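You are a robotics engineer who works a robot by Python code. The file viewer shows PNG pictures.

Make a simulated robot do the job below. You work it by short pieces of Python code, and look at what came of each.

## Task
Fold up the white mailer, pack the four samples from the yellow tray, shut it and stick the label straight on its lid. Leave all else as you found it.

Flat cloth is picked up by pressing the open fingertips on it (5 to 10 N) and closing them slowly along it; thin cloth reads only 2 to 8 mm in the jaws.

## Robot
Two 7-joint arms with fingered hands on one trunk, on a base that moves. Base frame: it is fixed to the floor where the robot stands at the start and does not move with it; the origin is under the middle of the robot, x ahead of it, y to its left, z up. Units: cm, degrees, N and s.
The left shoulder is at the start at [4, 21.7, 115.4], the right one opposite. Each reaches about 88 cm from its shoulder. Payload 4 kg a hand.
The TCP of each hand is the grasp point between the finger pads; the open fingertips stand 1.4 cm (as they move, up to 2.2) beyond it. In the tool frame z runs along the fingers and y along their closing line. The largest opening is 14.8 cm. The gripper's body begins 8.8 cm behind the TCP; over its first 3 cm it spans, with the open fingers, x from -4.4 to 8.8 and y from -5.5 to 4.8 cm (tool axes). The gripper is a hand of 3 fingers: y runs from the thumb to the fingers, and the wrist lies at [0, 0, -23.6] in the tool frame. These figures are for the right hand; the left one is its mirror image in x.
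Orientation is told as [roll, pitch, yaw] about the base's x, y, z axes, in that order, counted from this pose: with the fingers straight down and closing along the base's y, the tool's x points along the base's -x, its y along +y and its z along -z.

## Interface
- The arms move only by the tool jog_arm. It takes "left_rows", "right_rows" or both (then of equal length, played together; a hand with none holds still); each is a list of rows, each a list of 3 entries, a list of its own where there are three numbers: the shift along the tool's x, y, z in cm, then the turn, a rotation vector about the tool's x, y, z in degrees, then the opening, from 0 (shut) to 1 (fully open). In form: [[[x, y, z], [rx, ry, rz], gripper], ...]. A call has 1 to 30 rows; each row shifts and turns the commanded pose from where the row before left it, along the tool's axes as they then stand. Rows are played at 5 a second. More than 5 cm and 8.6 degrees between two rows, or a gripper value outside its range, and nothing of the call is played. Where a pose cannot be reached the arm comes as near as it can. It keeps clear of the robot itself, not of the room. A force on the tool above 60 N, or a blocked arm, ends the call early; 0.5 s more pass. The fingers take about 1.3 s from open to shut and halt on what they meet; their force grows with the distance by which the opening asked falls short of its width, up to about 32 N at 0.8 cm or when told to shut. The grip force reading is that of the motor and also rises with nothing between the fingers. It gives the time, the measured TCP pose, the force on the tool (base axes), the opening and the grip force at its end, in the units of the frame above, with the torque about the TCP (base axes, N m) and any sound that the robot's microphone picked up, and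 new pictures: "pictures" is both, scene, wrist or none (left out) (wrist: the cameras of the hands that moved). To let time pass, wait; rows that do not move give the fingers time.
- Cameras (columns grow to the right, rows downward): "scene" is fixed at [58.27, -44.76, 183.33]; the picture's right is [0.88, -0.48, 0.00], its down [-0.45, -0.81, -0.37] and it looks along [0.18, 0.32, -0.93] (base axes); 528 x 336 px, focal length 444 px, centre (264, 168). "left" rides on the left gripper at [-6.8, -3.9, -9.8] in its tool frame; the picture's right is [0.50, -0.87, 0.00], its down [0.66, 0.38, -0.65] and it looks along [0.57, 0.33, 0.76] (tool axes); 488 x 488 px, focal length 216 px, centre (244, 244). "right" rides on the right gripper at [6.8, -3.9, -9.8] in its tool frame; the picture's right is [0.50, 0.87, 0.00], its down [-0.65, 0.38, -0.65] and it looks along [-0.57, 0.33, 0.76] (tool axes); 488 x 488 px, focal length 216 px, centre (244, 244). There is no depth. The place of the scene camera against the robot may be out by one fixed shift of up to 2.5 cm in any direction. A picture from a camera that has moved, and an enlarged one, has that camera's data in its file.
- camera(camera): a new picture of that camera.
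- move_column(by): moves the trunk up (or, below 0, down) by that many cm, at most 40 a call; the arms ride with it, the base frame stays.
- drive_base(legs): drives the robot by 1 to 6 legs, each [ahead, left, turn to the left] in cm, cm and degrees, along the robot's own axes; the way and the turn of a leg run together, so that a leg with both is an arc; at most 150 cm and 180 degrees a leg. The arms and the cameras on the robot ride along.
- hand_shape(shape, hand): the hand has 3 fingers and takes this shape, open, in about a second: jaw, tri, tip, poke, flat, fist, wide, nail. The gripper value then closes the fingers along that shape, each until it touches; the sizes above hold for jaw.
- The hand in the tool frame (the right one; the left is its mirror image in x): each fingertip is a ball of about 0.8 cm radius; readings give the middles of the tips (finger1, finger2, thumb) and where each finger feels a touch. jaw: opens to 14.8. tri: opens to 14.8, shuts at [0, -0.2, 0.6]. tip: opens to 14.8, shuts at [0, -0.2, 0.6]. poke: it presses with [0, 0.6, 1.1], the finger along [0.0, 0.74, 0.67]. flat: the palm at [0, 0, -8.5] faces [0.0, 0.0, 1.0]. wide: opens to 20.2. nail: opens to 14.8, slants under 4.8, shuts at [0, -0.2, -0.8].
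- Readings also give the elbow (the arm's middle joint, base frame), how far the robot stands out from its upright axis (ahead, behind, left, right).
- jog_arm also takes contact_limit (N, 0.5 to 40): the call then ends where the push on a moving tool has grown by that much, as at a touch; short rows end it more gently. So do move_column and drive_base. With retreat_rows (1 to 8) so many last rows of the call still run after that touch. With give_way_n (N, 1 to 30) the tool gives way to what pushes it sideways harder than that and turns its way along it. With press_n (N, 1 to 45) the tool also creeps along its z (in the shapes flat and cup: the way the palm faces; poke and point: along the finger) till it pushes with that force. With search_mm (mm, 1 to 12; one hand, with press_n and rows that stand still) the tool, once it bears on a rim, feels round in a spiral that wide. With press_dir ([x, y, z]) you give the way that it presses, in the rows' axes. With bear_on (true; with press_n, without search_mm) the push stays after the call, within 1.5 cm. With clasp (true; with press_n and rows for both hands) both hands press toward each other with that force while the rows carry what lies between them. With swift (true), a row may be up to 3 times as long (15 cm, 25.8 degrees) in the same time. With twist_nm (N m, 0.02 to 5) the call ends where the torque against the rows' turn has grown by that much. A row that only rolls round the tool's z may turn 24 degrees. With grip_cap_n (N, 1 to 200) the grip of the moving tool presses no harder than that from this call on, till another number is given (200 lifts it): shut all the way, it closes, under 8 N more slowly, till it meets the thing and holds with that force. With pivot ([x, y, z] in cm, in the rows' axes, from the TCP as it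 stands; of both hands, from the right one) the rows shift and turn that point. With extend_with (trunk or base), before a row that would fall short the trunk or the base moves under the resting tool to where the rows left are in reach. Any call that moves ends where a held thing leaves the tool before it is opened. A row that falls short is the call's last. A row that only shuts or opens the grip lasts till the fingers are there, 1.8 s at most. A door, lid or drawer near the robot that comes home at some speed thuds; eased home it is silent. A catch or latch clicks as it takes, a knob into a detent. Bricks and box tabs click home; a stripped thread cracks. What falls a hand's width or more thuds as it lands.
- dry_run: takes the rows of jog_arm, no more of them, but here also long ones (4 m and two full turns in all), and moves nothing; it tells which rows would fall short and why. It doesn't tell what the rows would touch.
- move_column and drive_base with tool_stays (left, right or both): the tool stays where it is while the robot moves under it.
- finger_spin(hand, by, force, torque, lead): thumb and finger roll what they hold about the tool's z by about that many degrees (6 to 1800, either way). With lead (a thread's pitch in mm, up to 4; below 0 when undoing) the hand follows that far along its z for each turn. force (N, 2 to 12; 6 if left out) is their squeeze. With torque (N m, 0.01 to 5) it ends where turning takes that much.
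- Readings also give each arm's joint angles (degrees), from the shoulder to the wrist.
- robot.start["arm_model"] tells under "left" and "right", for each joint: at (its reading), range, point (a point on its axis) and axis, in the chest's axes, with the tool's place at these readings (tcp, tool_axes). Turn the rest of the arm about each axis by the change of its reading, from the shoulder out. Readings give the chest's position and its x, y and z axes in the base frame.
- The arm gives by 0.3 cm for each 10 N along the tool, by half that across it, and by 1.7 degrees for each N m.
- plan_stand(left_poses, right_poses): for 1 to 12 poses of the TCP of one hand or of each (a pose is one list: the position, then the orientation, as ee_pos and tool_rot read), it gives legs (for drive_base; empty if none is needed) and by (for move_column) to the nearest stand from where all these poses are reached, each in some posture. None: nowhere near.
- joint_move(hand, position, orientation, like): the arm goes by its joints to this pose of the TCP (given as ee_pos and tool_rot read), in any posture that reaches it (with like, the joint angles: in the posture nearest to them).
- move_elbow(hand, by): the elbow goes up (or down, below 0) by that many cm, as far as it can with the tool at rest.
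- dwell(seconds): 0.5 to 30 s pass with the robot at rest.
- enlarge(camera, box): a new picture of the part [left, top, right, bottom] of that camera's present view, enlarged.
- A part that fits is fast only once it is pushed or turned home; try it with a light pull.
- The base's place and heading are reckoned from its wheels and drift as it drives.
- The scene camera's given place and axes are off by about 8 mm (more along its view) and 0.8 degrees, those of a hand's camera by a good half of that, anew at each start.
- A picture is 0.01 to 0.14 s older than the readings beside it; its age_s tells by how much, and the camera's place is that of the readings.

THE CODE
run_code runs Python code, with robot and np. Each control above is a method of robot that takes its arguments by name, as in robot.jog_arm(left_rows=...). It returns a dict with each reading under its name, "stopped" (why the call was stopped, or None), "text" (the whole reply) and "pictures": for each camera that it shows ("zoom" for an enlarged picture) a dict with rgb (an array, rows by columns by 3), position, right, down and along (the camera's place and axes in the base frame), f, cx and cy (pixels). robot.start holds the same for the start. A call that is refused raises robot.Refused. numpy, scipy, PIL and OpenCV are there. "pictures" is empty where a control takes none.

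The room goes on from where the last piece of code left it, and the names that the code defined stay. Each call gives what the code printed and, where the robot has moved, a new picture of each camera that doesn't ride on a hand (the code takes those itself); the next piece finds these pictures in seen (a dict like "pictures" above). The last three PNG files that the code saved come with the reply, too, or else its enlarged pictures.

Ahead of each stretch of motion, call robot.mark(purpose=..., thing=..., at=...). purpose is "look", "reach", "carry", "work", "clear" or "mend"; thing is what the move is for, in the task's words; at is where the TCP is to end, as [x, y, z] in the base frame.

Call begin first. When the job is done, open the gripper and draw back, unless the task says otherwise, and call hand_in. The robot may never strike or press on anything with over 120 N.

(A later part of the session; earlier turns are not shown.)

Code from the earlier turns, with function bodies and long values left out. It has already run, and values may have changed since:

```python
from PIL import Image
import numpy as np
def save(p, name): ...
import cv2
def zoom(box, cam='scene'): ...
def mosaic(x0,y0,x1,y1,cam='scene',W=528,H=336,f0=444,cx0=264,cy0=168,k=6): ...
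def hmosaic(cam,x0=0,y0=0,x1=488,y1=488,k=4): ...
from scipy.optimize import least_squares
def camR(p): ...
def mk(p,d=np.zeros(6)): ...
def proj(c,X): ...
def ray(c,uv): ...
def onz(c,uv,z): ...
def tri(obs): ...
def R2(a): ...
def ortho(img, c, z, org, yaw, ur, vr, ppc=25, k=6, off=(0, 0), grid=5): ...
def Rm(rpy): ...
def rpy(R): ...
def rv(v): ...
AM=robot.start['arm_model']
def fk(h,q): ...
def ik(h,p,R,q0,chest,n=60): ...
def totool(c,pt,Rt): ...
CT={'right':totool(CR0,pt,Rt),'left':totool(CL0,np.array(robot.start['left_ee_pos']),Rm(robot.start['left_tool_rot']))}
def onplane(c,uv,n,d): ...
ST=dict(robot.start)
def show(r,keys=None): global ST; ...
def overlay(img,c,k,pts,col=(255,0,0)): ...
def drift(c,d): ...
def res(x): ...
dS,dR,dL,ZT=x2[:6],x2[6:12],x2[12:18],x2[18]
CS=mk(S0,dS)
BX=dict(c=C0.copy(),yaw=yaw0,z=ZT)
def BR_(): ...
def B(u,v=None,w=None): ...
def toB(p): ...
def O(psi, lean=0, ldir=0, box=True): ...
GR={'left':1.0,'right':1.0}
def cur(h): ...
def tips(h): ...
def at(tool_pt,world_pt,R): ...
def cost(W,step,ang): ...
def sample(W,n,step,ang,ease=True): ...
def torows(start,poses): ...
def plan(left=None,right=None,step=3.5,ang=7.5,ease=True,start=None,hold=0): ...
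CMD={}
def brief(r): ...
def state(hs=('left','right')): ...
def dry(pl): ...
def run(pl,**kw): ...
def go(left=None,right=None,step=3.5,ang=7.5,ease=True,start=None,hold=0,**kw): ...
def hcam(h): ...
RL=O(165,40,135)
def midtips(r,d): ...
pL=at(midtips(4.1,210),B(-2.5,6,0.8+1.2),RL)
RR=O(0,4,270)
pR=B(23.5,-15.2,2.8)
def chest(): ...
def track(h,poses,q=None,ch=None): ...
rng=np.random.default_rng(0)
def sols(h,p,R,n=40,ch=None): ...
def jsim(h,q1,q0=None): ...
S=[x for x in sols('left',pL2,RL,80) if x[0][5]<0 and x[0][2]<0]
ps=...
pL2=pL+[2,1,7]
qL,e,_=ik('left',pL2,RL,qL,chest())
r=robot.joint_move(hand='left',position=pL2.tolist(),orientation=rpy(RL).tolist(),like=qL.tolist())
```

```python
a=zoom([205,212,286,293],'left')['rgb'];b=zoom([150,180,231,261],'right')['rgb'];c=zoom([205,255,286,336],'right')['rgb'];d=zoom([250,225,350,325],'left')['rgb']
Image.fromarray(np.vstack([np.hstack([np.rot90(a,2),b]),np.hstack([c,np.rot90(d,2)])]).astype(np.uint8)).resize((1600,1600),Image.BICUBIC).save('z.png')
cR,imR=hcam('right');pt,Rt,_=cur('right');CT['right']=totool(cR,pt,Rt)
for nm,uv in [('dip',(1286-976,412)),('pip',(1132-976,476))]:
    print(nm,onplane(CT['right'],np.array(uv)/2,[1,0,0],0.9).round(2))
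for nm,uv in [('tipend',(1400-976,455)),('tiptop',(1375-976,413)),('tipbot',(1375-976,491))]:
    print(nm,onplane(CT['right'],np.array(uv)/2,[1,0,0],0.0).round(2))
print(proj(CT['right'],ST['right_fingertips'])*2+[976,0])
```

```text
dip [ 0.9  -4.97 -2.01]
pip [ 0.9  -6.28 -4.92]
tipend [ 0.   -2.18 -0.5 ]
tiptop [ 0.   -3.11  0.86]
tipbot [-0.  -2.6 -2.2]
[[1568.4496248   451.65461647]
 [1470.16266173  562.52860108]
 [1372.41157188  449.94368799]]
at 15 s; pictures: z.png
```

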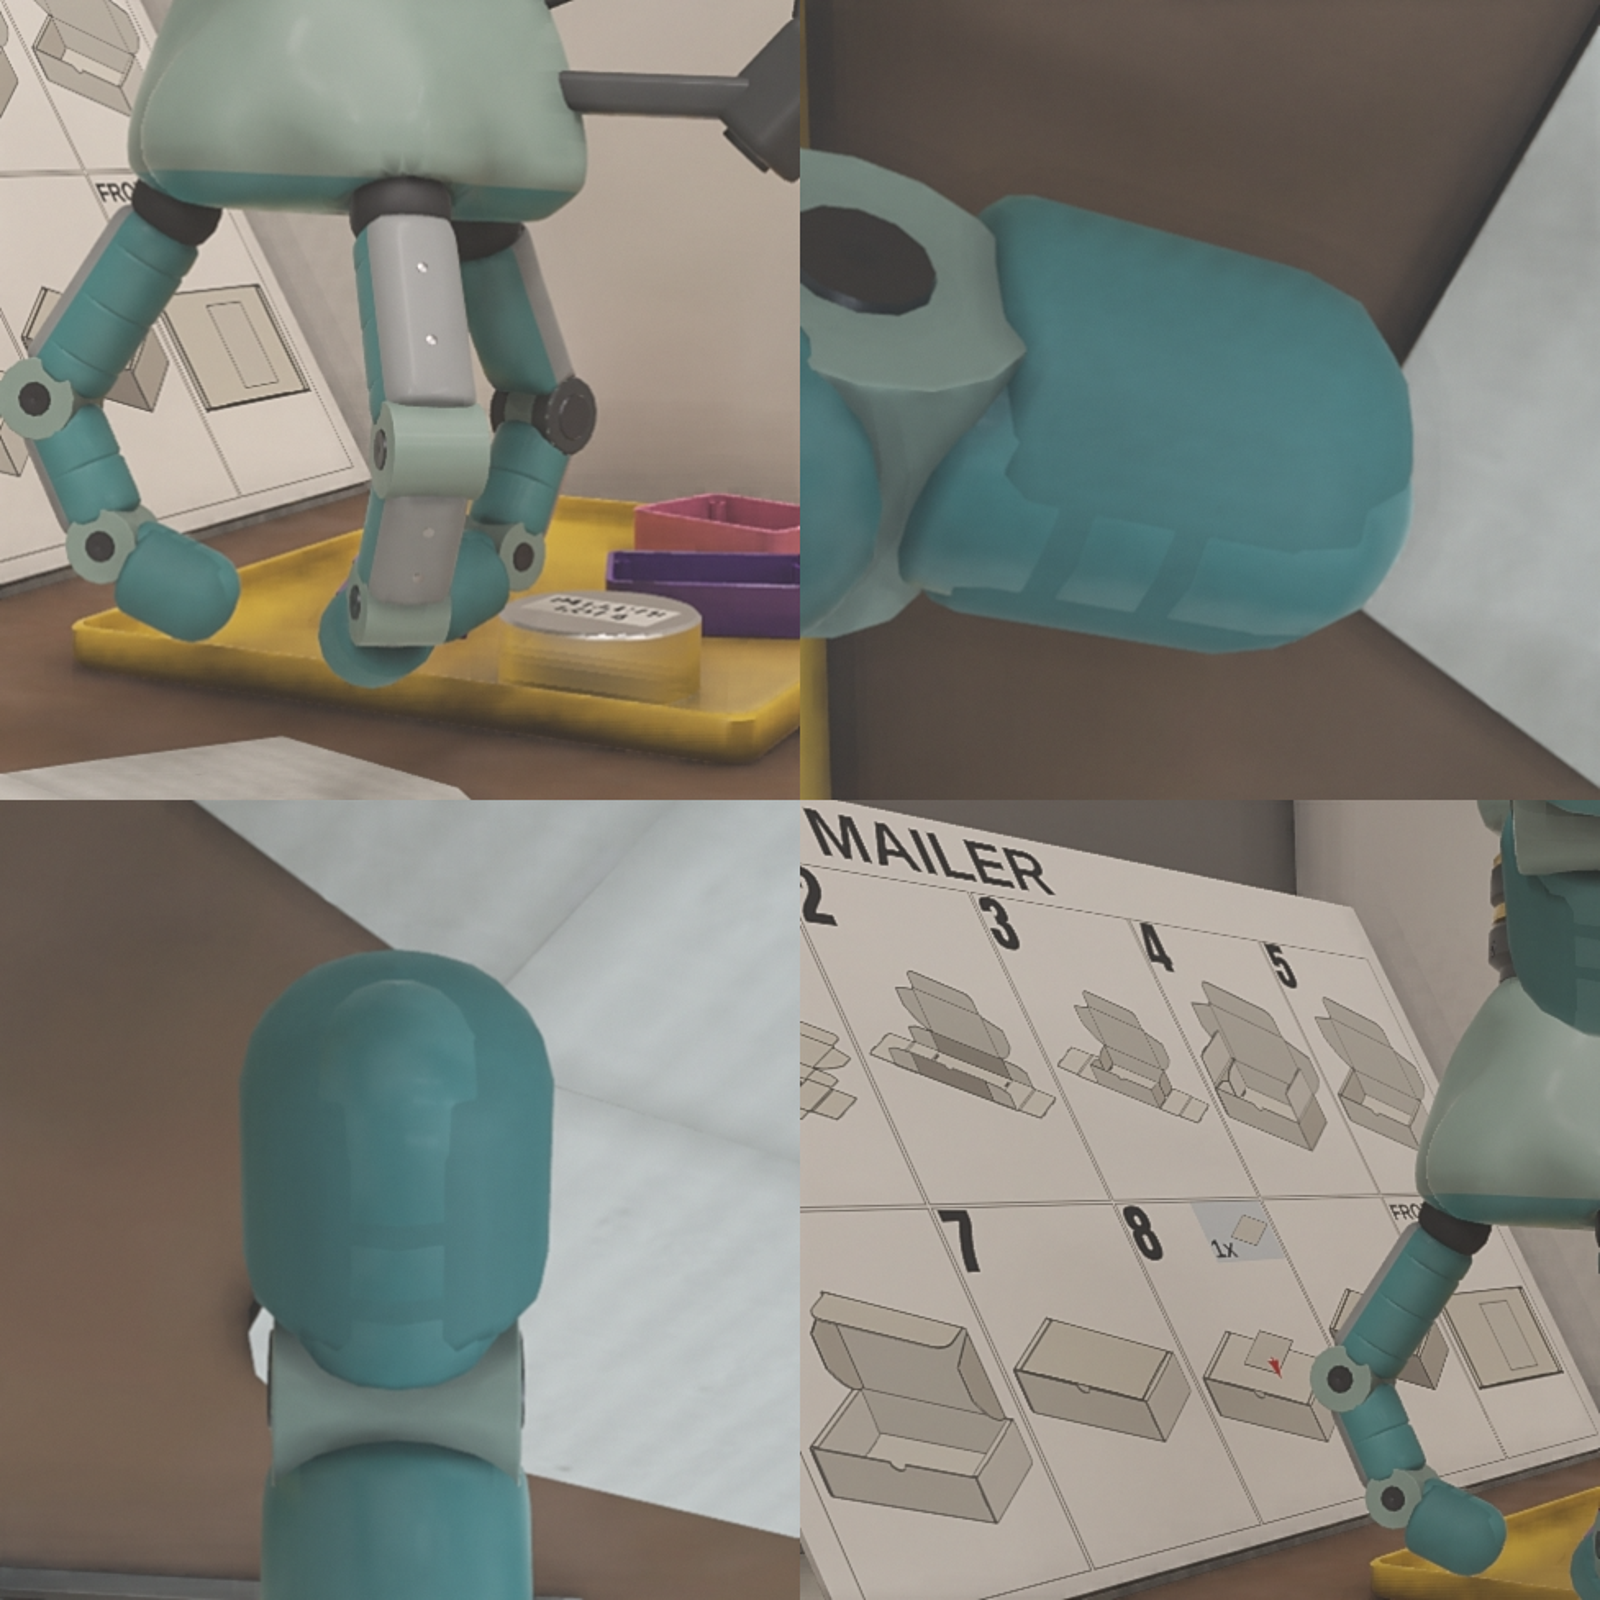

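```python
def tdir(h,d): return (cur(h)[1].T@np.asarray(d,float)).round(4).tolist()
def press(h,n,d=(0,0,-1),rows=4,**kw):
    r=robot.jog_arm(**{h+'_rows':[[[0,0,0],[0,0,0],GR[h]]]*rows},press_n=n,press_dir=tdir(h,d),**kw);brief(r);CMD.pop(h,None);return r
robot.mark(purpose='reach',thing='base of the white mailer',at=(pL-[0,0,1.2]).tolist())
r=go(left=[(pL+[0.7,0.3,2.5],RL,0.5),(pL-[0,0,0.6],RL,0.45)],step=2.5)
state(['left'])
robot.mark(purpose='work',thing='hold the base of the white mailer down',at=(pL-[0,0,1.2]).tolist())
r=press('left',14,bear_on=True)
state(['left'])
```

```text
rows 6 | every row is in reach
t 17.1 stopped None ["left joints allow a turn about the tool's z of: [240.0, -210.0]"]
   left err [ 0.05 -0.01  0.03] 0.3
left tcpB [-1.61  5.16  3.2 ] rot [22.4, 33.9, 163.7] F [0.6 0.5 0.7] gap 6.67 gf 0.0 
   tipsB [[-4.68, 3.71, 1.59], [0.6, 2.91, 5.24], [0.1, 8.74, 1.38]] tool [[-3.25, 1.81, 0.49], [3.22, 1.87, 0.46], [-0.03, -4.34, 0.57]] 
   q [59.4, 32.8, -100.8, 132.0, 40.4, -75.1, 18.6] elbow [51.14, 43.2, 110.79]
t 18.6 stopped None ['left_mean force: [-0.17, 1.86, 10.21]', 'left_touch: [[-3.57, 1.75, 1.52], -, [-0.48, -4.33, 1.42]]', 'right_mean force: [0.07, -0.04, -0.06]', "left joints allow a turn about the tool's z of: [240.0, -210.0]"]
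left tcpB [-1.6   5.33  2.55] rot [22.1, 34.5, 163.2] F [-1.2  2.1 17.5] gap 6.67 gf 0.0 
   tipsB [[-4.91, 3.56, 0.95], [0.89, 2.84, 4.77], [-0.01, 8.6, 0.93]] tool [[-3.39, 2.22, 0.49], [3.59, 2.02, 0.58], [-0.03, -3.95, 0.5]] 
   q [58.5, 32.9, -101.0, 130.9, 38.9, -74.1, 17.5] elbow [51.03, 43.3, 110.21]
at 19 s; pictures: scene
```

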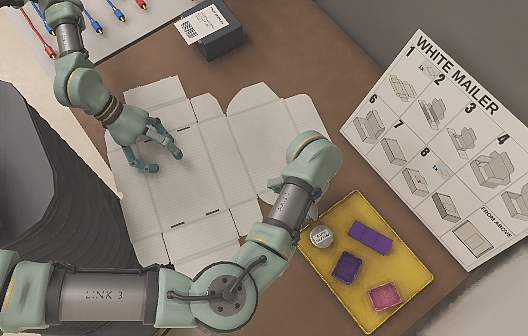

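```python
def touchB(h,r=None):
    import re,ast
    t=(r or {}).get('text','')
    for l in t.split('\n'):
        if l.startswith(h+'_touch'):
            v=ast.literal_eval(re.sub(r'-(?=[,\]])','None',l.split(':',1)[1].strip()));p,R,_=cur(h)
            return [None if x is None else toB(R@np.array(x)+p).round(2).tolist() for x in v]
print(touchB('left',r))
TH=np.array([0.0,-2.91,-0.8])
p=at(TH,B(23.6,-18.5,1.5),RR)
robot.mark(purpose='reach',thing='back wall and lid of the white mailer',at=p.tolist())
r=go(right=[(p,RR,0.28)],step=1.5)
state(['right'])
r=press('right',3,rows=5);state(['right']);print(touchB('right',r))
cL,imL=hcam('left')
uv=proj(cL,tips('right')[2]);print(uv)
a=zoom([int(uv[0])-40,int(uv[1])-40,int(uv[0])+41,int(uv[1])+41],'left')['rgb'];b=zoom([150,170,280,300],'right')['rgb']
Image.fromarray(np.hstack([np.rot90(a,2),b]).astype(np.uint8)).resize((1600,800),Image.BICUBIC).save('z.png')
```

```text
[[-4.42, 3.54, -0.09], None, [0.18, 8.58, -0.14]]
rows 4 | every row is in reach
t 21.0 stopped None ['left_touch: [[-3.85, 1.48, 1.52], -, [-0.58, -4.5, 1.38]]', "right joints allow a turn about the tool's z of: [80.0, -280.0]"]
   right err [ 0.2  -0.19 -0.03] 0.3
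right tcpB [ 23.8  -15.74   0.87] rot [4.3, -0.1, -8.1] F [ 0.4 -0.8  0.1] gap 4.03 gf 0.0 
   tipsB [[21.35, -14.36, 1.74], [26.28, -14.34, 1.82], [23.8, -18.7, 1.45]] tool [[2.45, 1.44, -0.76], [-2.48, 1.46, -0.83], [0.01, -2.91, -0.8]] 
   q [68.4, 32.3, -79.6, 64.6, -130.5, 93.2, 101.6] elbow [54.16, -34.63, 116.26]
t 22.4 stopped None ['left_mean force: [-0.69, 0.56, 13.78]', 'left_touch: [[-3.78, 1.54, 1.49], -, [-0.48, -4.26, 1.55]]', 'right_mean force: [0.18, 0.24, 0.84]', 'right_touch: [-, -, [-0.19, -5.51, -0.73]]', "right joints allow a turn about the tool's z of: [80.0, -280.0]"]
right tcpB [ 23.83 -15.61   0.28] rot [4.1, -0.1, -8.0] F [-0.9  1.6  2.4] gap 4.03 gf 0.0 
   tipsB [[21.37, -14.24, 1.14], [26.3, -14.21, 1.22], [23.82, -18.57, 0.87]] tool [[2.45, 1.44, -0.76], [-2.48, 1.46, -0.83], [0.01, -2.91, -0.8]] 
   q [67.9, 32.0, -79.6, 64.0, -130.7, 92.7, 101.6] elbow [54.3, -34.25, 115.83]
[None, None, [24.03, -21.16, 0.62]]
[250.39093045 258.57812042]
at 22 s; pictures: scene, z.png
```

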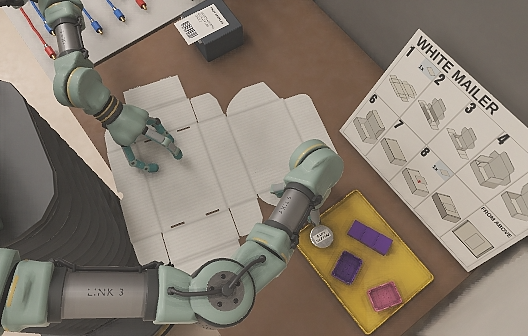

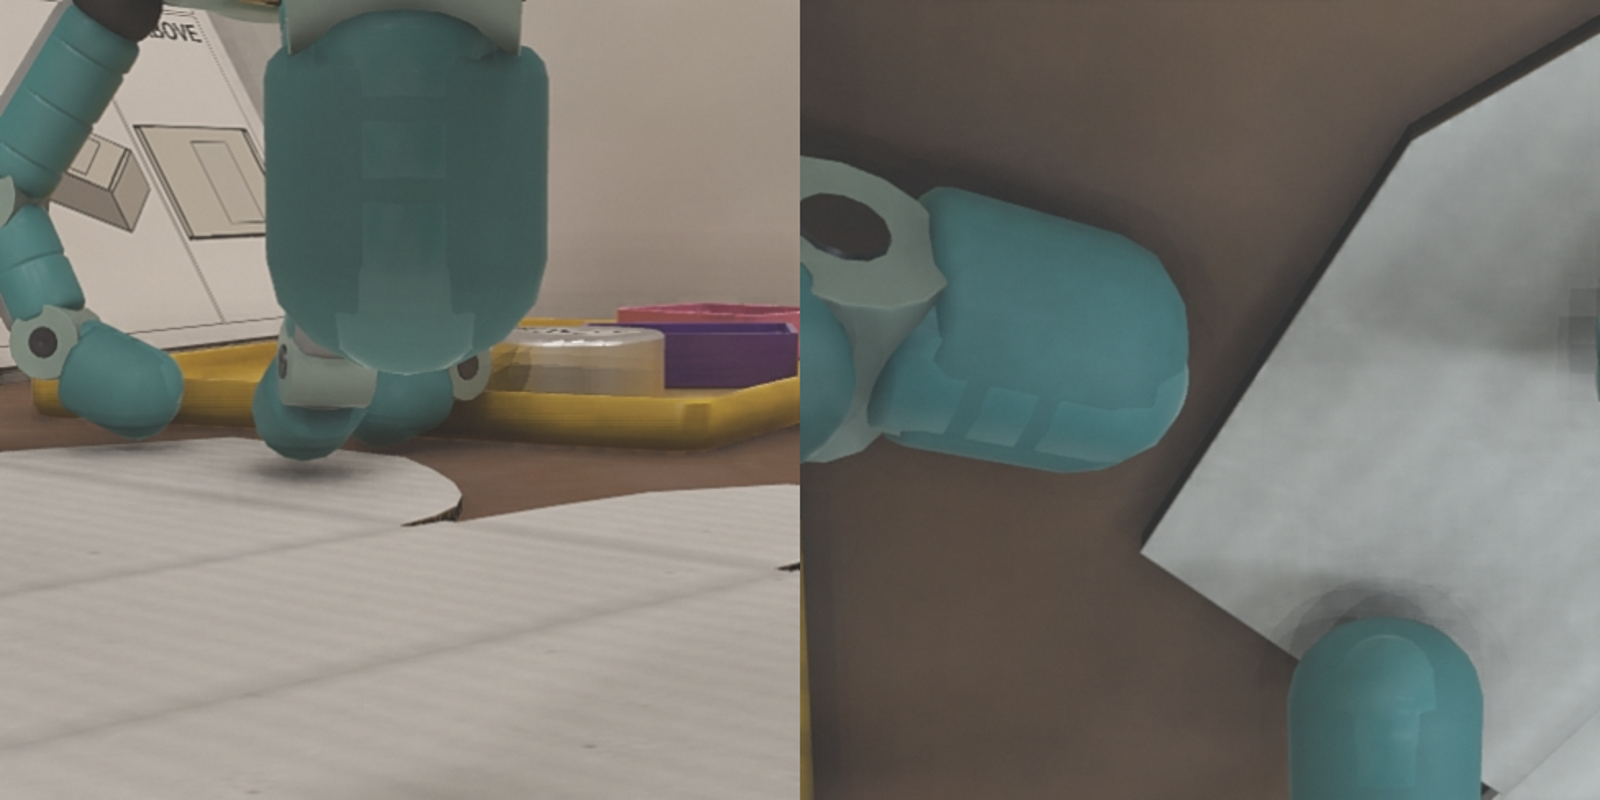

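```python
def rel(h,dB,n=1,g=None,**kw):
    d=np.array(tdir(h,BR_()@np.array(dB,float)))/n
    g0=GR[h];g=g0 if g is None else g
    r=robot.jog_arm(**{h+'_rows':[[d.tolist(),[0,0,0],g0+(g-g0)*(i+1)/n] for i in range(n)]},**kw);GR[h]=g;brief(r);CMD.pop(h,None);return r
r=rel('right',[-0.6,0.6,0],2)
state(['right'])
r=press('right',3,rows=6);state(['right']);print(touchB('right',r))
def peek(boxL=[210,225,291,306],boxR=[140,160,300,320]):
    a=zoom(boxL,'left')['rgb'];b=zoom(boxR,'right')['rgb']
    Image.fromarray(np.hstack([np.rot90(a,2),b]).astype(np.uint8)).resize((1600,800),Image.BICUBIC).save('z.png')
peek()
```

```text
t 23.3 stopped None ['left_touch: [[-3.83, 1.62, 1.5], -, [-0.54, -4.36, 1.41]]', "right joints allow a turn about the tool's z of: [80.0, -280.0]"]
right tcpB [ 23.19 -15.12   0.22] rot [4.2, -0.1, -8.1] F [-0.8  0.3 -0.1] gap 4.21 gf 0.0 
   tipsB [[20.74, -13.74, 1.08], [25.67, -13.72, 1.16], [23.18, -18.08, 0.81]] tool [[2.45, 1.44, -0.76], [-2.48, 1.46, -0.83], [0.01, -2.91, -0.8]] 
   q [67.5, 32.4, -79.6, 66.3, -131.2, 92.7, 103.5] elbow [53.96, -34.68, 115.92]
t 25.2 stopped None ['left_mean force: [-0.24, 1.28, 13.82]', 'left_touch: [[-3.74, 1.7, 1.43], -, [-0.48, -4.28, 1.46]]', 'right_mean force: [-0.02, 0.17, 1.74]', 'right_touch: [[2.35, 0.8, -0.01], [-2.38, 0.81, 0.02], -]', "right joints allow a turn about the tool's z of: [80.0, -280.0]"]
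right tcpB [ 23.2  -15.04  -0.13] rot [4.4, -0.3, -8.0] F [-0.5  0.1  4.8] gap 4.15 gf 0.2 
   tipsB [[20.74, -13.67, 0.73], [25.67, -13.64, 0.83], [23.19, -18.01, 0.45]] tool [[2.45, 1.44, -0.76], [-2.48, 1.46, -0.83], [0.01, -2.91, -0.8]] 
   q [67.0, 32.1, -79.5, 65.7, -131.2, 92.1, 103.3] elbow [54.23, -34.79, 115.39]
[[20.85, -14.25, -0.07], [25.58, -14.23, -0.07], None]
at 25 s; pictures: scene, z.png
```

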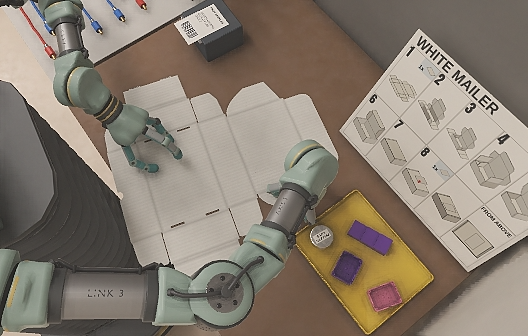

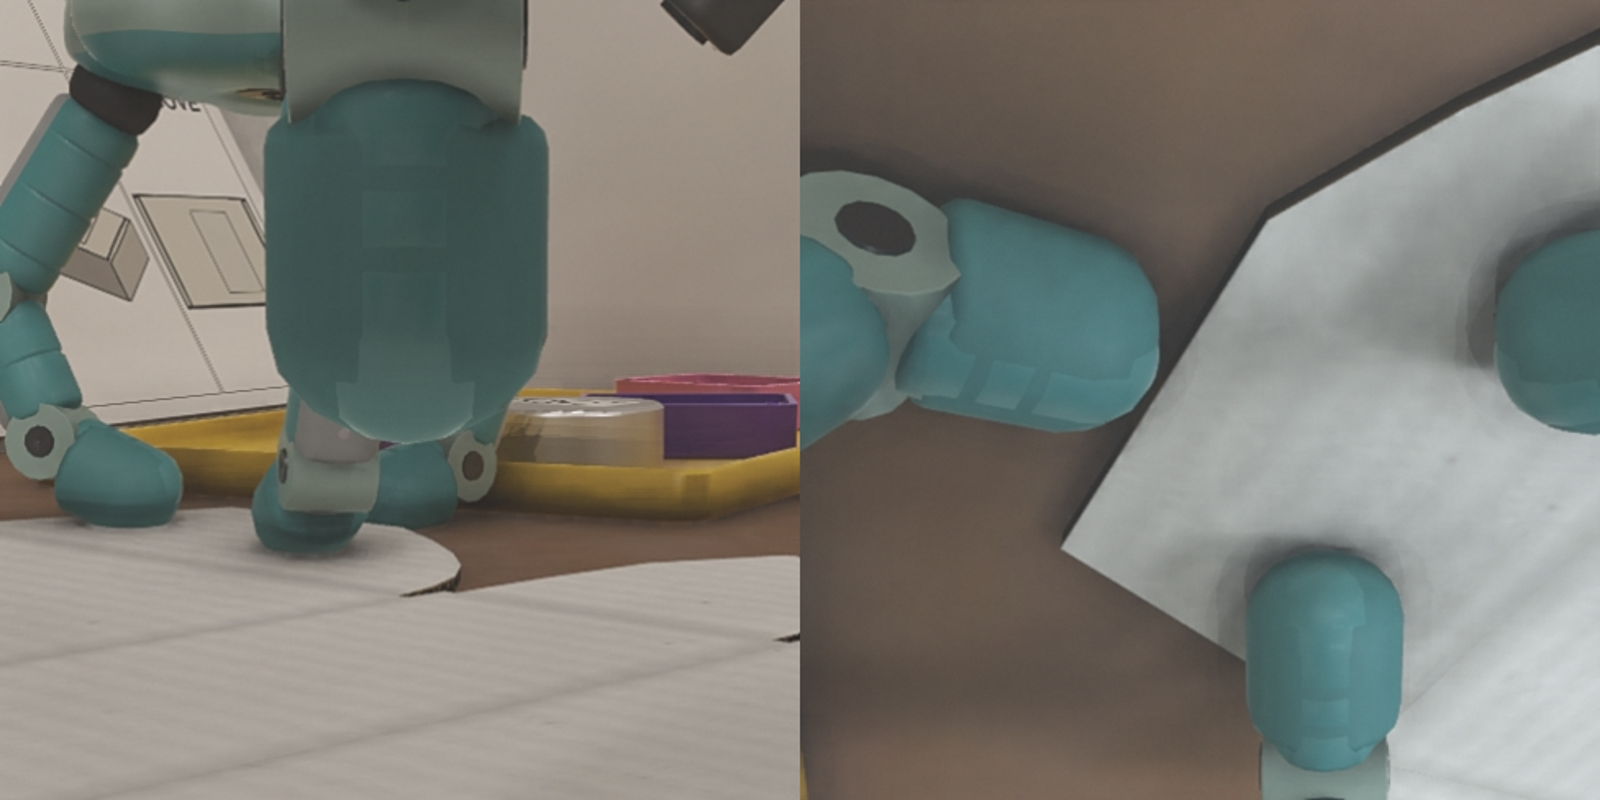

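```python
NAIL=np.array([0.0,-2.5,-0.02])
p0,R0_,_=cur('right');n0=toB(p0+R0_@NAIL);print(n0)
robot.mark(purpose='work',thing='get a nail under the lid of the white mailer',at=B(23.2,-13.7,0.1).tolist())
Ra=O(0,8,270)
r=go(right=[(at(NAIL,B(n0+[0,0.3,0.02]),Ra),Ra,0.28)],step=0.3,ang=2,ease=False)
r=press('right',2,rows=3);state(['right']);print(touchB('right',r))
r=rel('right',[0,1.3,0],6,press_n=2,press_dir=tdir('right',[0,0,-1]));state(['right']);print(touchB('right',r))
peek()
```

```text
[ 23.20702661 -17.53809271  -0.29733544]
rows 2 | every row is in reach
t 26.3 stopped None ['left_touch: [[-3.8, 1.72, 1.49], -, [-0.52, -4.38, 1.42]]', 'right_touch: [-, -, [-0.04, -2.95, -0.14]]', "right joints allow a turn about the tool's z of: [90.0, -280.0]"]
   right err [-0.04  0.   -0.21] 0.6
t 27.3 stopped None ['left_mean force: [-0.11, 1.26, 13.34]', 'left_touch: [[-3.83, 1.79, 1.5], -, [-0.52, -4.39, 1.34]]', 'right_mean force: [-0.22, -1.28, 4.19]', 'right_touch: [-, -, [0.11, -2.97, 0.01]]', "right joints allow a turn about the tool's z of: [90.0, -280.0]"]
right tcpB [ 23.18 -14.63  -0.05] rot [7.6, 0.1, -8.4] F [0.3 0.1 3.6] gap 4.2 gf 0.1 
   tipsB [[20.66, -13.2, 1.01], [25.72, -13.37, 0.91], [23.2, -17.6, 0.36]] tool [[2.53, 1.55, -0.85], [-2.53, 1.39, -0.78], [-0.03, -2.89, -0.79]] 
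   q [66.1, 33.0, -77.4, 65.8, -129.0, 90.8, 102.4] elbow [53.45, -35.03, 115.44]
[None, None, [23.06, -17.57, -0.45]]
t 29.2 stopped None ['left_touch: [[-3.84, 1.91, 1.53], -, [-0.61, -4.53, 1.31]]', 'right_touch: [-, -, [0.14, -2.58, -0.02]]', "right joints allow a turn about the tool's z of: [80.0, -280.0]"]
right tcpB [ 23.36 -13.88   0.09] rot [7.5, 0.0, -8.4] F [-0.  -4.   0.1] gap 4.23 gf 0.0 
   tipsB [[20.84, -12.44, 1.14], [25.9, -12.61, 1.05], [23.38, -16.95, 0.42]] tool [[2.53, 1.55, -0.85], [-2.53, 1.39, -0.78], [-0.03, -3.0, -0.72]] 
   q [66.4, 31.9, -77.6, 65.5, -129.4, 91.0, 103.2] elbow [54.2, -34.35, 115.22]
[None, None, [23.21, -16.44, -0.22]]
at 30 s; pictures: scene, z.png
```

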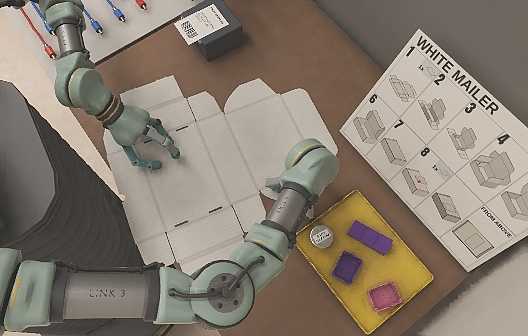

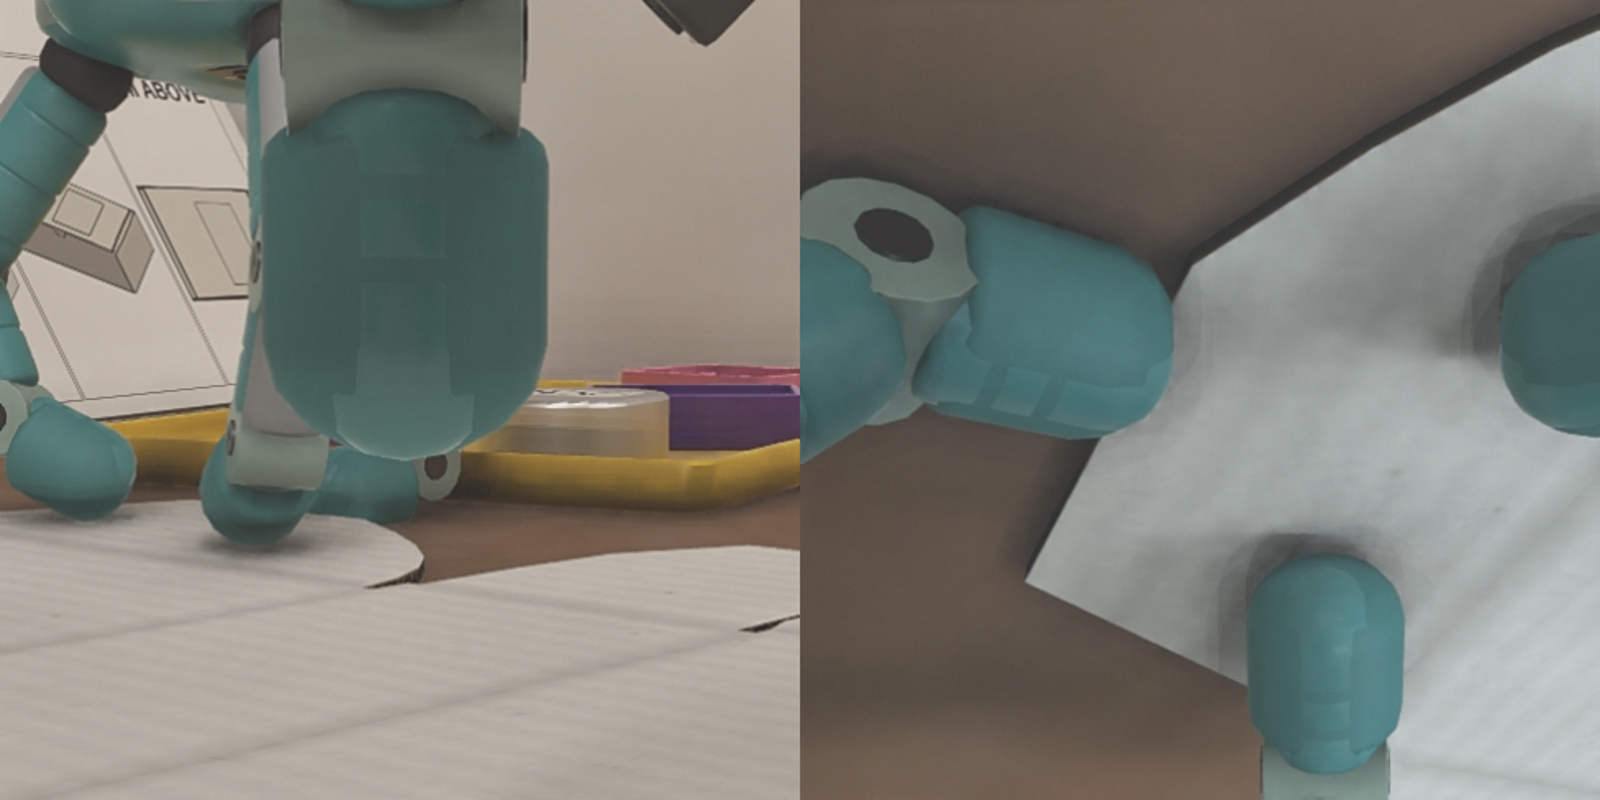

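```python
def scene(x0=60,y0=40,x1=360,y1=320,k=4):
    m=mosaic(x0,y0,x1,y1,k=k);c=dict(CS,cx=CS['cx']-x0,cy=CS['cy']-y0);return c,m
# flat outline (u,v) of each panel, left half mirrored
PAN={'base':[(-7.65,-11.7),(-7.65,11.7),(7.65,11.7),(7.65,-11.7)],
'front':[(-7.65,-11.5),(-7.65,11.5),(-14.64,11.5),(-14.64,-11.5)],
'back':[(7.65,-11.5),(7.65,11.5),(14.64,11.5),(14.64,-11.5)],
'lid':[(14.64,-10.67),(14.64,10.67),(29.57,10.67),(29.57,-10.67)],
'tuck':[(29.57,-10.18),(29.57,10.18),(33.8,10.18),(34.7,10.0),(35.4,9.55),(35.85,8.8),(36.03,8.0),(36.03,-8.0),(35.85,-8.8),(35.4,-9.55),(34.7,-10.0),(33.8,-10.18)]}
for s_,n in ((1,'L'),(-1,'R')):
    PAN['fe'+n]=[(u,v*s_) for u,v in [(-7.95,11.5),(-7.95,18.2),(-8.32,18.62),(-12.88,18.62),(-14.16,16.14),(-14.45,11.5)]]
    PAN['be'+n]=[(-u,v) for u,v in PAN['fe'+n]]
    PAN['out'+n]=[(u,v*s_) for u,v in [(-7.65,11.7),(-7.75,12.4),(-7.75,18.87),(7.75,18.87),(7.75,12.4),(7.65,11.7)]]
    PAN['top'+n]=[(u,v*s_) for u,v in [(-7.35,18.87),(-7.33,19.45),(7.33,19.45),(7.35,18.87)]]
    PAN['in'+n]=[(u,v*s_) for u,v in [(-7.33,19.45),(-7.03,26.33),(-5.45,26.33),(-5.3,26.63),(-2.7,26.63),(-2.55,26.33),(2.55,26.33),(2.7,26.63),(5.3,26.63),(5.45,26.33),(7.03,26.33),(7.33,19.45)]]
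    PAN['wing'+n]=[(u,v*s_) for u,v in [(14.95,10.67),(15.12,11.7),(15.65,12.7),(16.5,13.75),(17.75,14.75),(19.3,15.78),(21.24,16.8),(26.73,16.8),(28.9,10.67)]]
HN={'front':('base',(-7.65,0),(0,1)),'back':('base',(7.65,0),(0,-1)),'lid':('back',(14.64,0),(0,-1)),'tuck':('lid',(29.57,0),(0,-1))}
for s_,n in ((1,'L'),(-1,'R')):
    HN['fe'+n]=('front',(0,11.5*s_),(s_,0));HN['be'+n]=('back',(0,11.5*s_),(s_,0));HN['out'+n]=('base',(0,11.7*s_),(s_,0))
    HN['top'+n]=('out'+n,(0,18.87*s_),(s_,0));HN['in'+n]=('top'+n,(0,19.45*s_),(s_,0));HN['wing'+n]=('lid',(0,10.67*s_),(s_,0))
ANG={k:0. for k in HN};HZ=-0.1
def TF(n,A):
    if n=='base':return np.eye(3),np.zeros(3)
    par,p,a=HN[n];R,t=TF(par,A);p=np.array([*p,HZ]);Ri=rv(np.array([*a,0.])*A[n]);return R@Ri,t+R@(p-Ri@p)
def ppt(n,uvw,A=None):
    R,t=TF(n,A or ANG);q=np.array(uvw,float)
    if q.shape[-1]==2:q=np.concatenate([q,np.zeros(q.shape[:-1]+(1,))],-1)
    return q@R.T+t
def draw(img,c,k,A=None,col=(255,0,0),only=None):
    o=img.copy()
    for n in (only or PAN):
        X=B(ppt(n,PAN[n],A));X=np.vstack([np.linspace(a,b,8) for a,b in zip(X,np.roll(X,-1,0))])
        ok=(X-c['pos'])@c['R'][:,2]>1;uv=proj(c,X)*k-0.5
        for i in range(len(X)-1):
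            if ok[i] and ok[i+1] and np.abs(uv[i:i+2]).max()<9000:cv2.line(o,tuple((uv[i]*16).astype(int).tolist()),tuple((uv[i+1]*16).astype(int).tolist()),col,1,cv2.LINE_AA,4)
    return o
c,m=scene(k=5);Image.fromarray(draw(m,c,5)).save('s.png')
cR,_=hcam('right');Image.fromarray(draw(hmosaic('right',k=3),cR,3)).save('r.png')
```

```text
at 30 s; pictures: s.png, r.png
```

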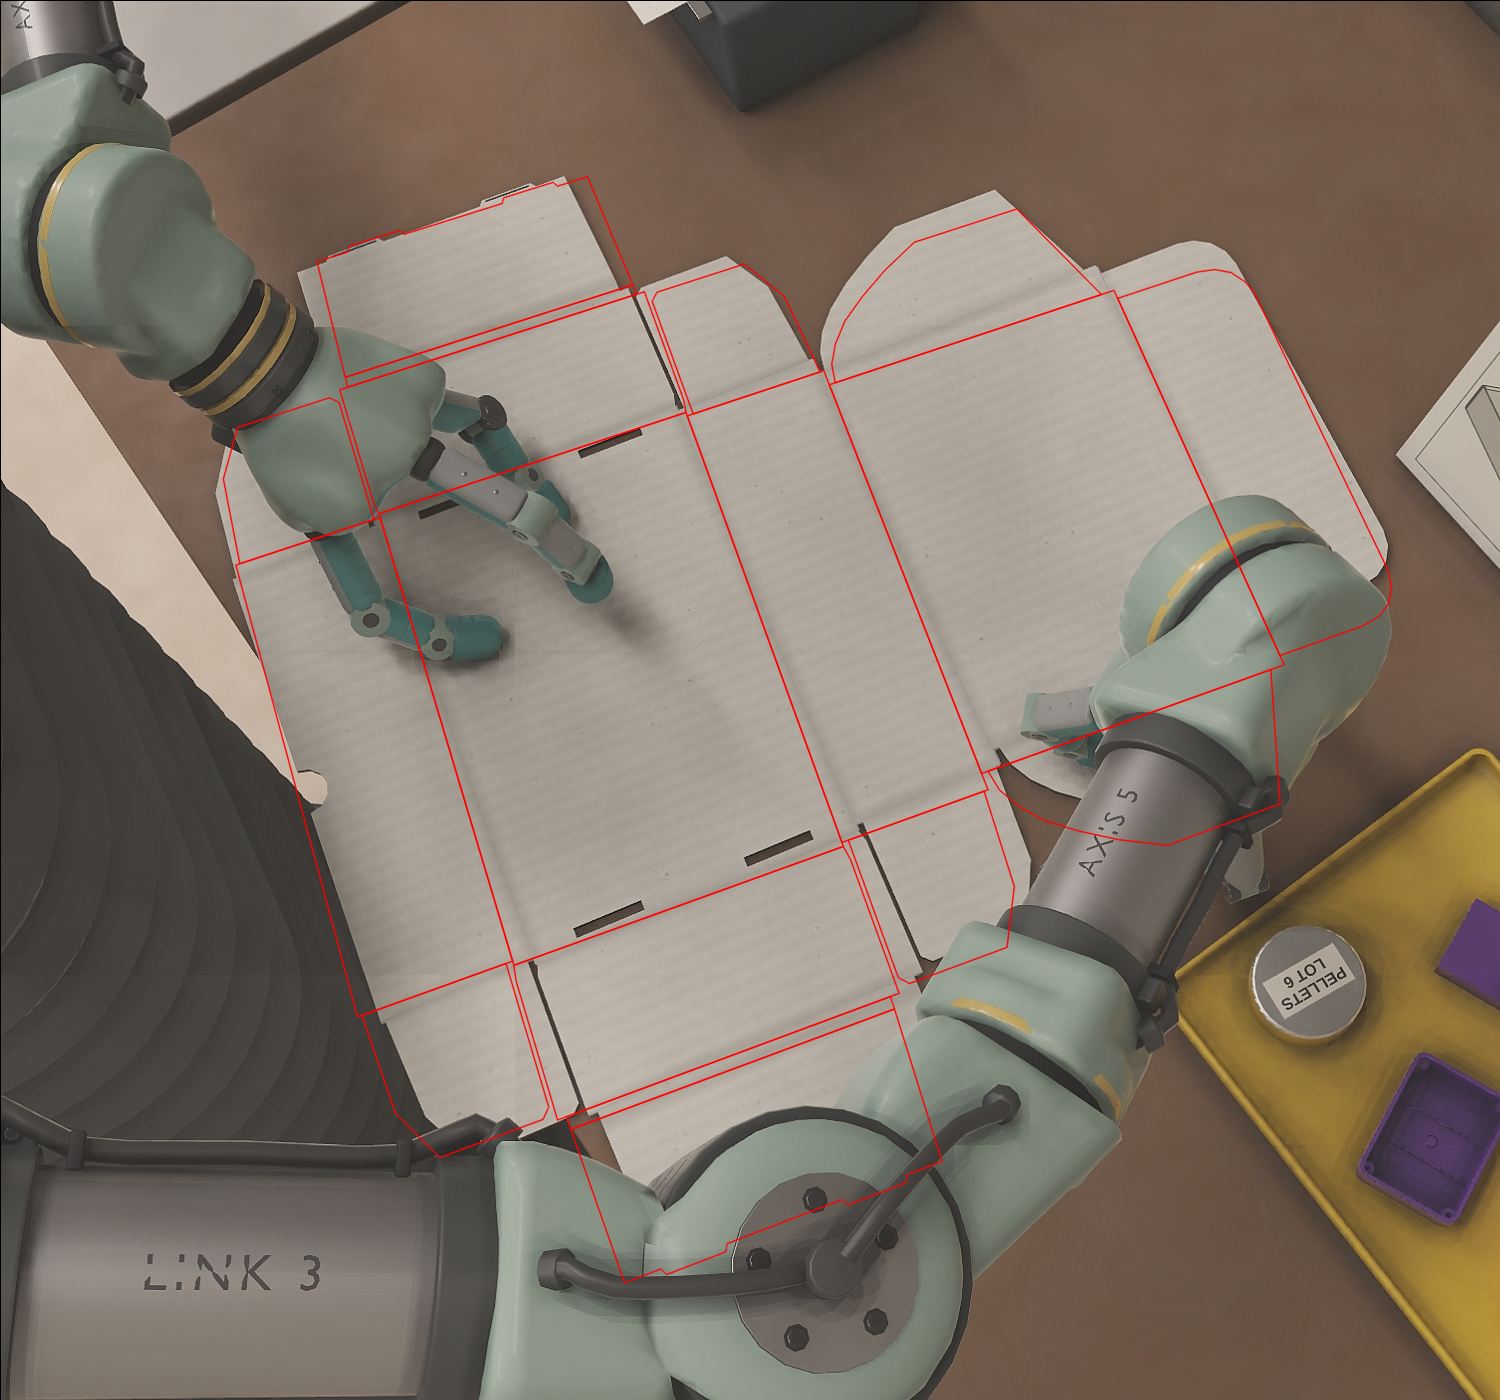

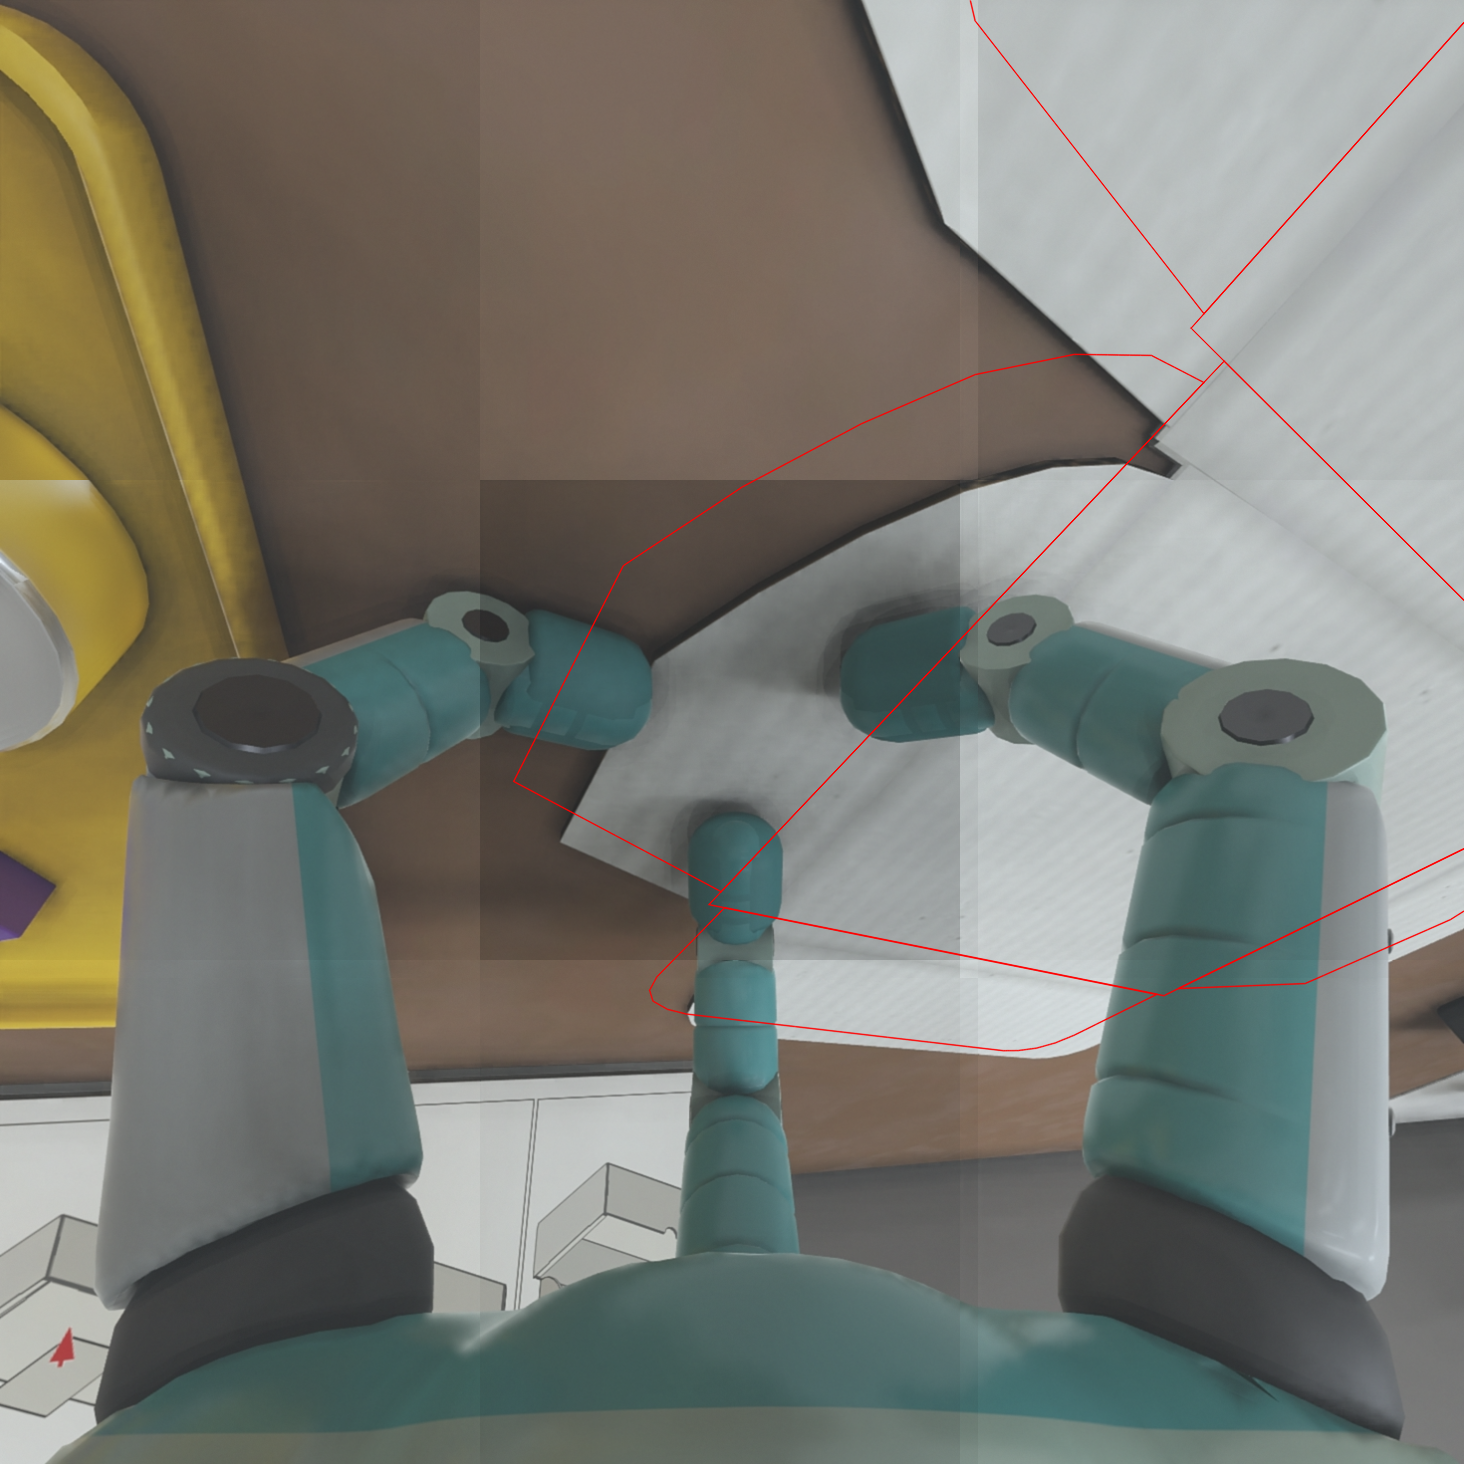

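```python
def fit(obs,free,apply=True,prior=None):
    keep=dict(BX);A=dict(ANG)
    def setp(x):
        for k,v in zip(free,x):
            if k=='x':BX['c']=np.array([v,BX['c'][1]])
            elif k=='y':BX['c']=np.array([BX['c'][0],v])
            elif k in('yaw','z'):BX[k]=v
            else:A[k]=v
    g=lambda k:{'x':BX['c'][0],'y':BX['c'][1],'yaw':BX['yaw'],'z':BX['z']}.get(k,ANG.get(k))
    def f(x):
        setp(x);o=[]
        for n,uv,c,px,k in obs:
            X=B(ppt(n,uv,A));o+=list((proj(c,X)-np.array(px)/k)*np.linalg.norm(X-c['pos'])/c['f'])
        for kk,(m_,sd) in (prior or {}).items(): o.append(0.1*(x[free.index(kk)]-m_)/sd)
        return np.array(o)
    s=least_squares(f,[g(k) for k in free]);f(s.x)
    print({k:round(v,2) for k,v in zip(free,s.x)},'res cm',np.linalg.norm(s.fun[:2*len(obs)].reshape(-1,2),axis=1).round(2))
    if apply:ANG.update(A)
    else:BX.update(keep)
obs=[('inL',(-7.03,26.33),c,(298,272),5),('inL',(7.03,26.33),c,(565,177),5),('base',(7.78,11.53),c,(681,406),5),('base',(7.8,-11.53),c,(862,824),5),('base',(-7.8,-11.55),c,(532,962),5),('wingL',(26.72,16.8),c,(995,190),5),('beL',(12.88,18.62),c,(727,257),5)]
fit(obs,['x','y','yaw'])
for nm,px in [('RW1',(560,842)),('RW2',(655,660)),('RBe2',(943,223))]:
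    print(nm,[toB(onz(cR,np.array(px)/3,ZT+dz)).round(2).tolist() for dz in(0,0.3)])
state(['right']);print(toB(cur('right')[0]+cur('right')[1]@np.array([0.14,-2.58,-0.02])))
# board thickness: dark edge of the ear seen from the right camera
Image.fromarray(np.hstack([zoom([280,20,361,101],'right')['rgb'],zoom([180,195,261,276],'right')['rgb']]).astype(np.uint8)).resize((1600,800),Image.BICUBIC).save('z.png')
```

```text
{'x': np.float64(58.65), 'y': np.float64(-1.94), 'yaw': np.float64(-5.17)} res cm [0.05 0.04 0.09 0.05 0.02 0.05 0.05]
RW1 [[27.15, -16.8, 0.0], [26.76, -16.9, 0.3]]
RW2 [[21.52, -16.81, 0.0], [21.31, -16.91, 0.3]]
RBe2 [[14.35, -16.18, 0.0], [14.37, -16.3, 0.3]]
right tcpB [ 22.27 -15.18   0.09] rot [7.5, 0.0, -8.4] F [-0.2 -4.   0.1] gap 4.23 gf 0.0 
   tipsB [[19.82, -13.61, 1.14], [24.87, -14.04, 1.05], [22.12, -18.24, 0.42]] tool [[2.53, 1.55, -0.85], [-2.53, 1.39, -0.78], [-0.03, -3.0, -0.72]] 
   q [66.4, 31.9, -77.6, 65.5, -129.4, 91.0, 103.2] elbow [54.2, -34.35, 115.22]
[ 21.98322089 -17.72363942  -0.22240996]
at 30 s; pictures: z.png
```

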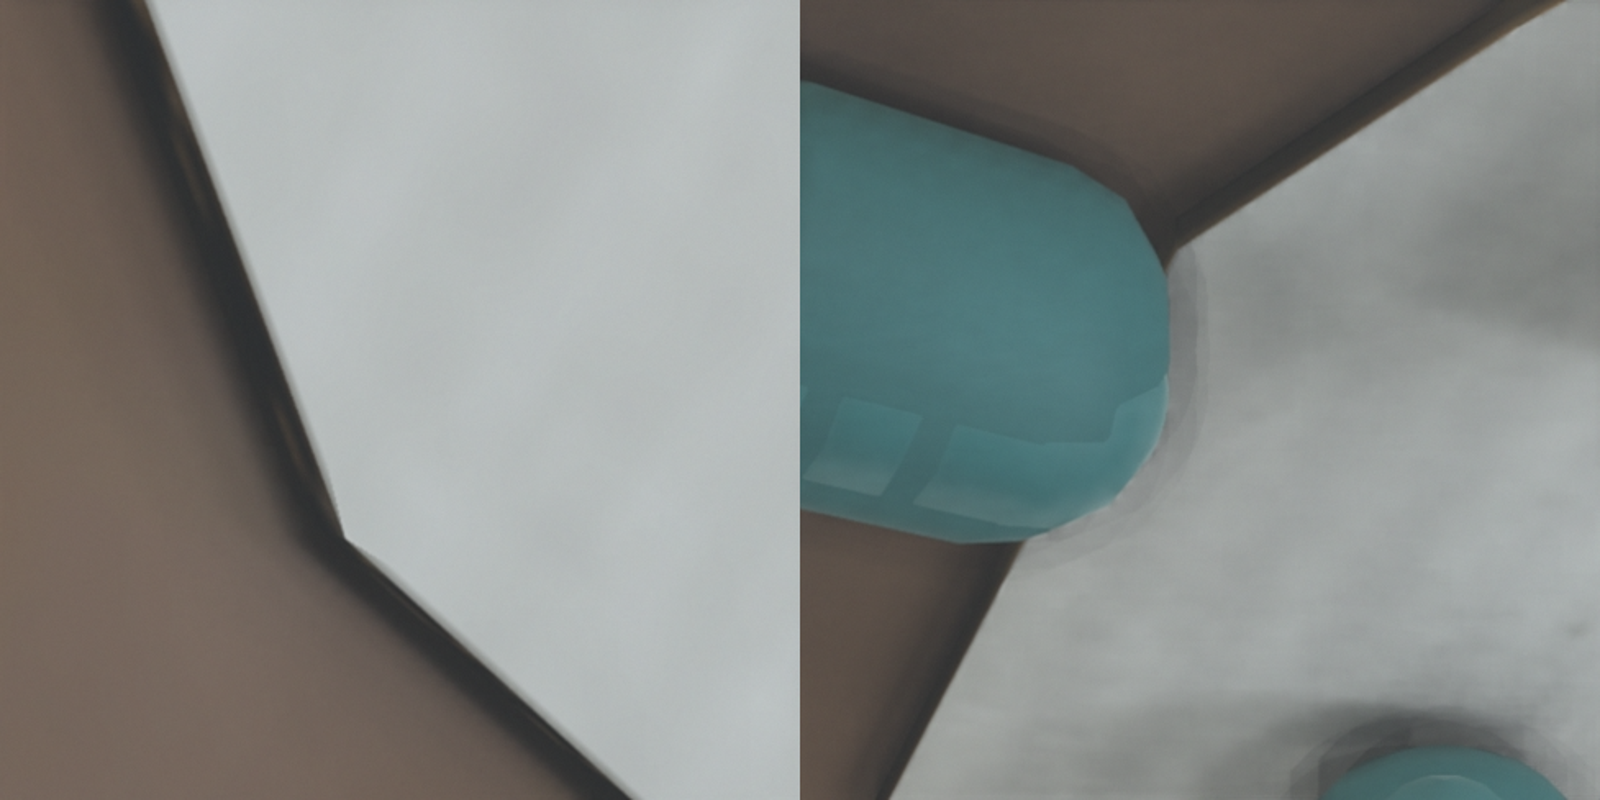

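```python
print(toB(cR['pos']),proj(cR,tips('right'))*3)
print(proj(cR,B([[22,-16.8,0],[22,-17.3,0],[22,-17.72,-0.22]]))*3)
r=robot.camera(camera='right');print(r['text'])
state(['left'])
print(ST['left_torque'],ST['right_torque'])
```

```text
[ 15.03061042 -19.85052293   9.19581183] [[872.16849772 683.9560199 ]
 [716.89244423 844.79925699]
 [563.76662195 676.33661021]]
[[645.44485732 679.59181382]
 [619.2625951  671.60370502]
 [596.92818672 656.99724925]]
taken
left tcpB [-1.72  5.24  2.57] rot [22.3, 34.0, 163.5] F [-1.2  3.1 13.6] gap 6.83 gf 8.1 
   tipsB [[-5.23, 3.62, 0.84], [0.49, 2.64, 4.78], [0.15, 8.61, 0.84]] tool [[-3.56, 2.22, 0.58], [3.45, 2.08, 0.49], [0.0, -4.19, 0.54]] 
   q [58.6, 33.0, -100.9, 131.1, 39.4, -74.0, 17.7] elbow [51.17, 43.22, 110.67]
[0.25, -0.05, 0.06] [0.03, 0.04, 0.07]
at 30 s; pictures: none, as the robot has not moved
```

```python
def fresh(t=0.6):
    r=robot.dwell(seconds=t);brief(r);return r
r=fresh(1.0);state();print(touchB('right',r))
cR,_=hcam('right');print(toB(cR['pos']),proj(cR,tips('right'))*3)
peek()
```

```text
t 30.9 stopped None ['left_mean force: [-2.1, -1.71, 16.6]', 'left_touch: [[-3.72, 1.7, 1.44], -, [-0.6, -4.2, 1.4]]', 'right_mean force: [-0.08, -0.03, -0.17]']
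left tcpB [-1.78  4.91  2.57] rot [22.4, 34.3, 163.4] F [-2.  -2.6 17.7] gap 6.55 gf 0.1 
   tipsB [[-5.22, 3.52, 0.78], [0.43, 2.22, 4.72], [0.07, 7.98, 0.88]] tool [[-3.57, 1.99, 0.53], [3.44, 2.13, 0.61], [0.04, -3.91, 0.64]] 
   q [58.2, 32.7, -100.9, 130.9, 38.8, -73.9, 17.5] elbow [51.03, 43.12, 110.27]
right tcpB [ 21.93 -14.89  -0.05] rot [7.7, 0.0, -8.4] F [ 0.2 -0.5  0.1] gap 4.22 gf 0.0 
   tipsB [[19.49, -13.33, 1.0], [24.53, -13.77, 0.91], [21.78, -17.86, 0.41]] tool [[2.53, 1.55, -0.85], [-2.53, 1.39, -0.78], [-0.02, -2.88, -0.85]] 
   q [66.1, 31.8, -77.4, 65.7, -129.3, 90.9, 103.5] elbow [53.89, -34.28, 114.81]
None
[ 15.06304076 -19.87774966   9.16579761] [[897.90816096 669.39306933]
 [737.28130638 833.58433305]
 [594.6830559  668.44439968]]
at 31 s; pictures: scene, z.png
```

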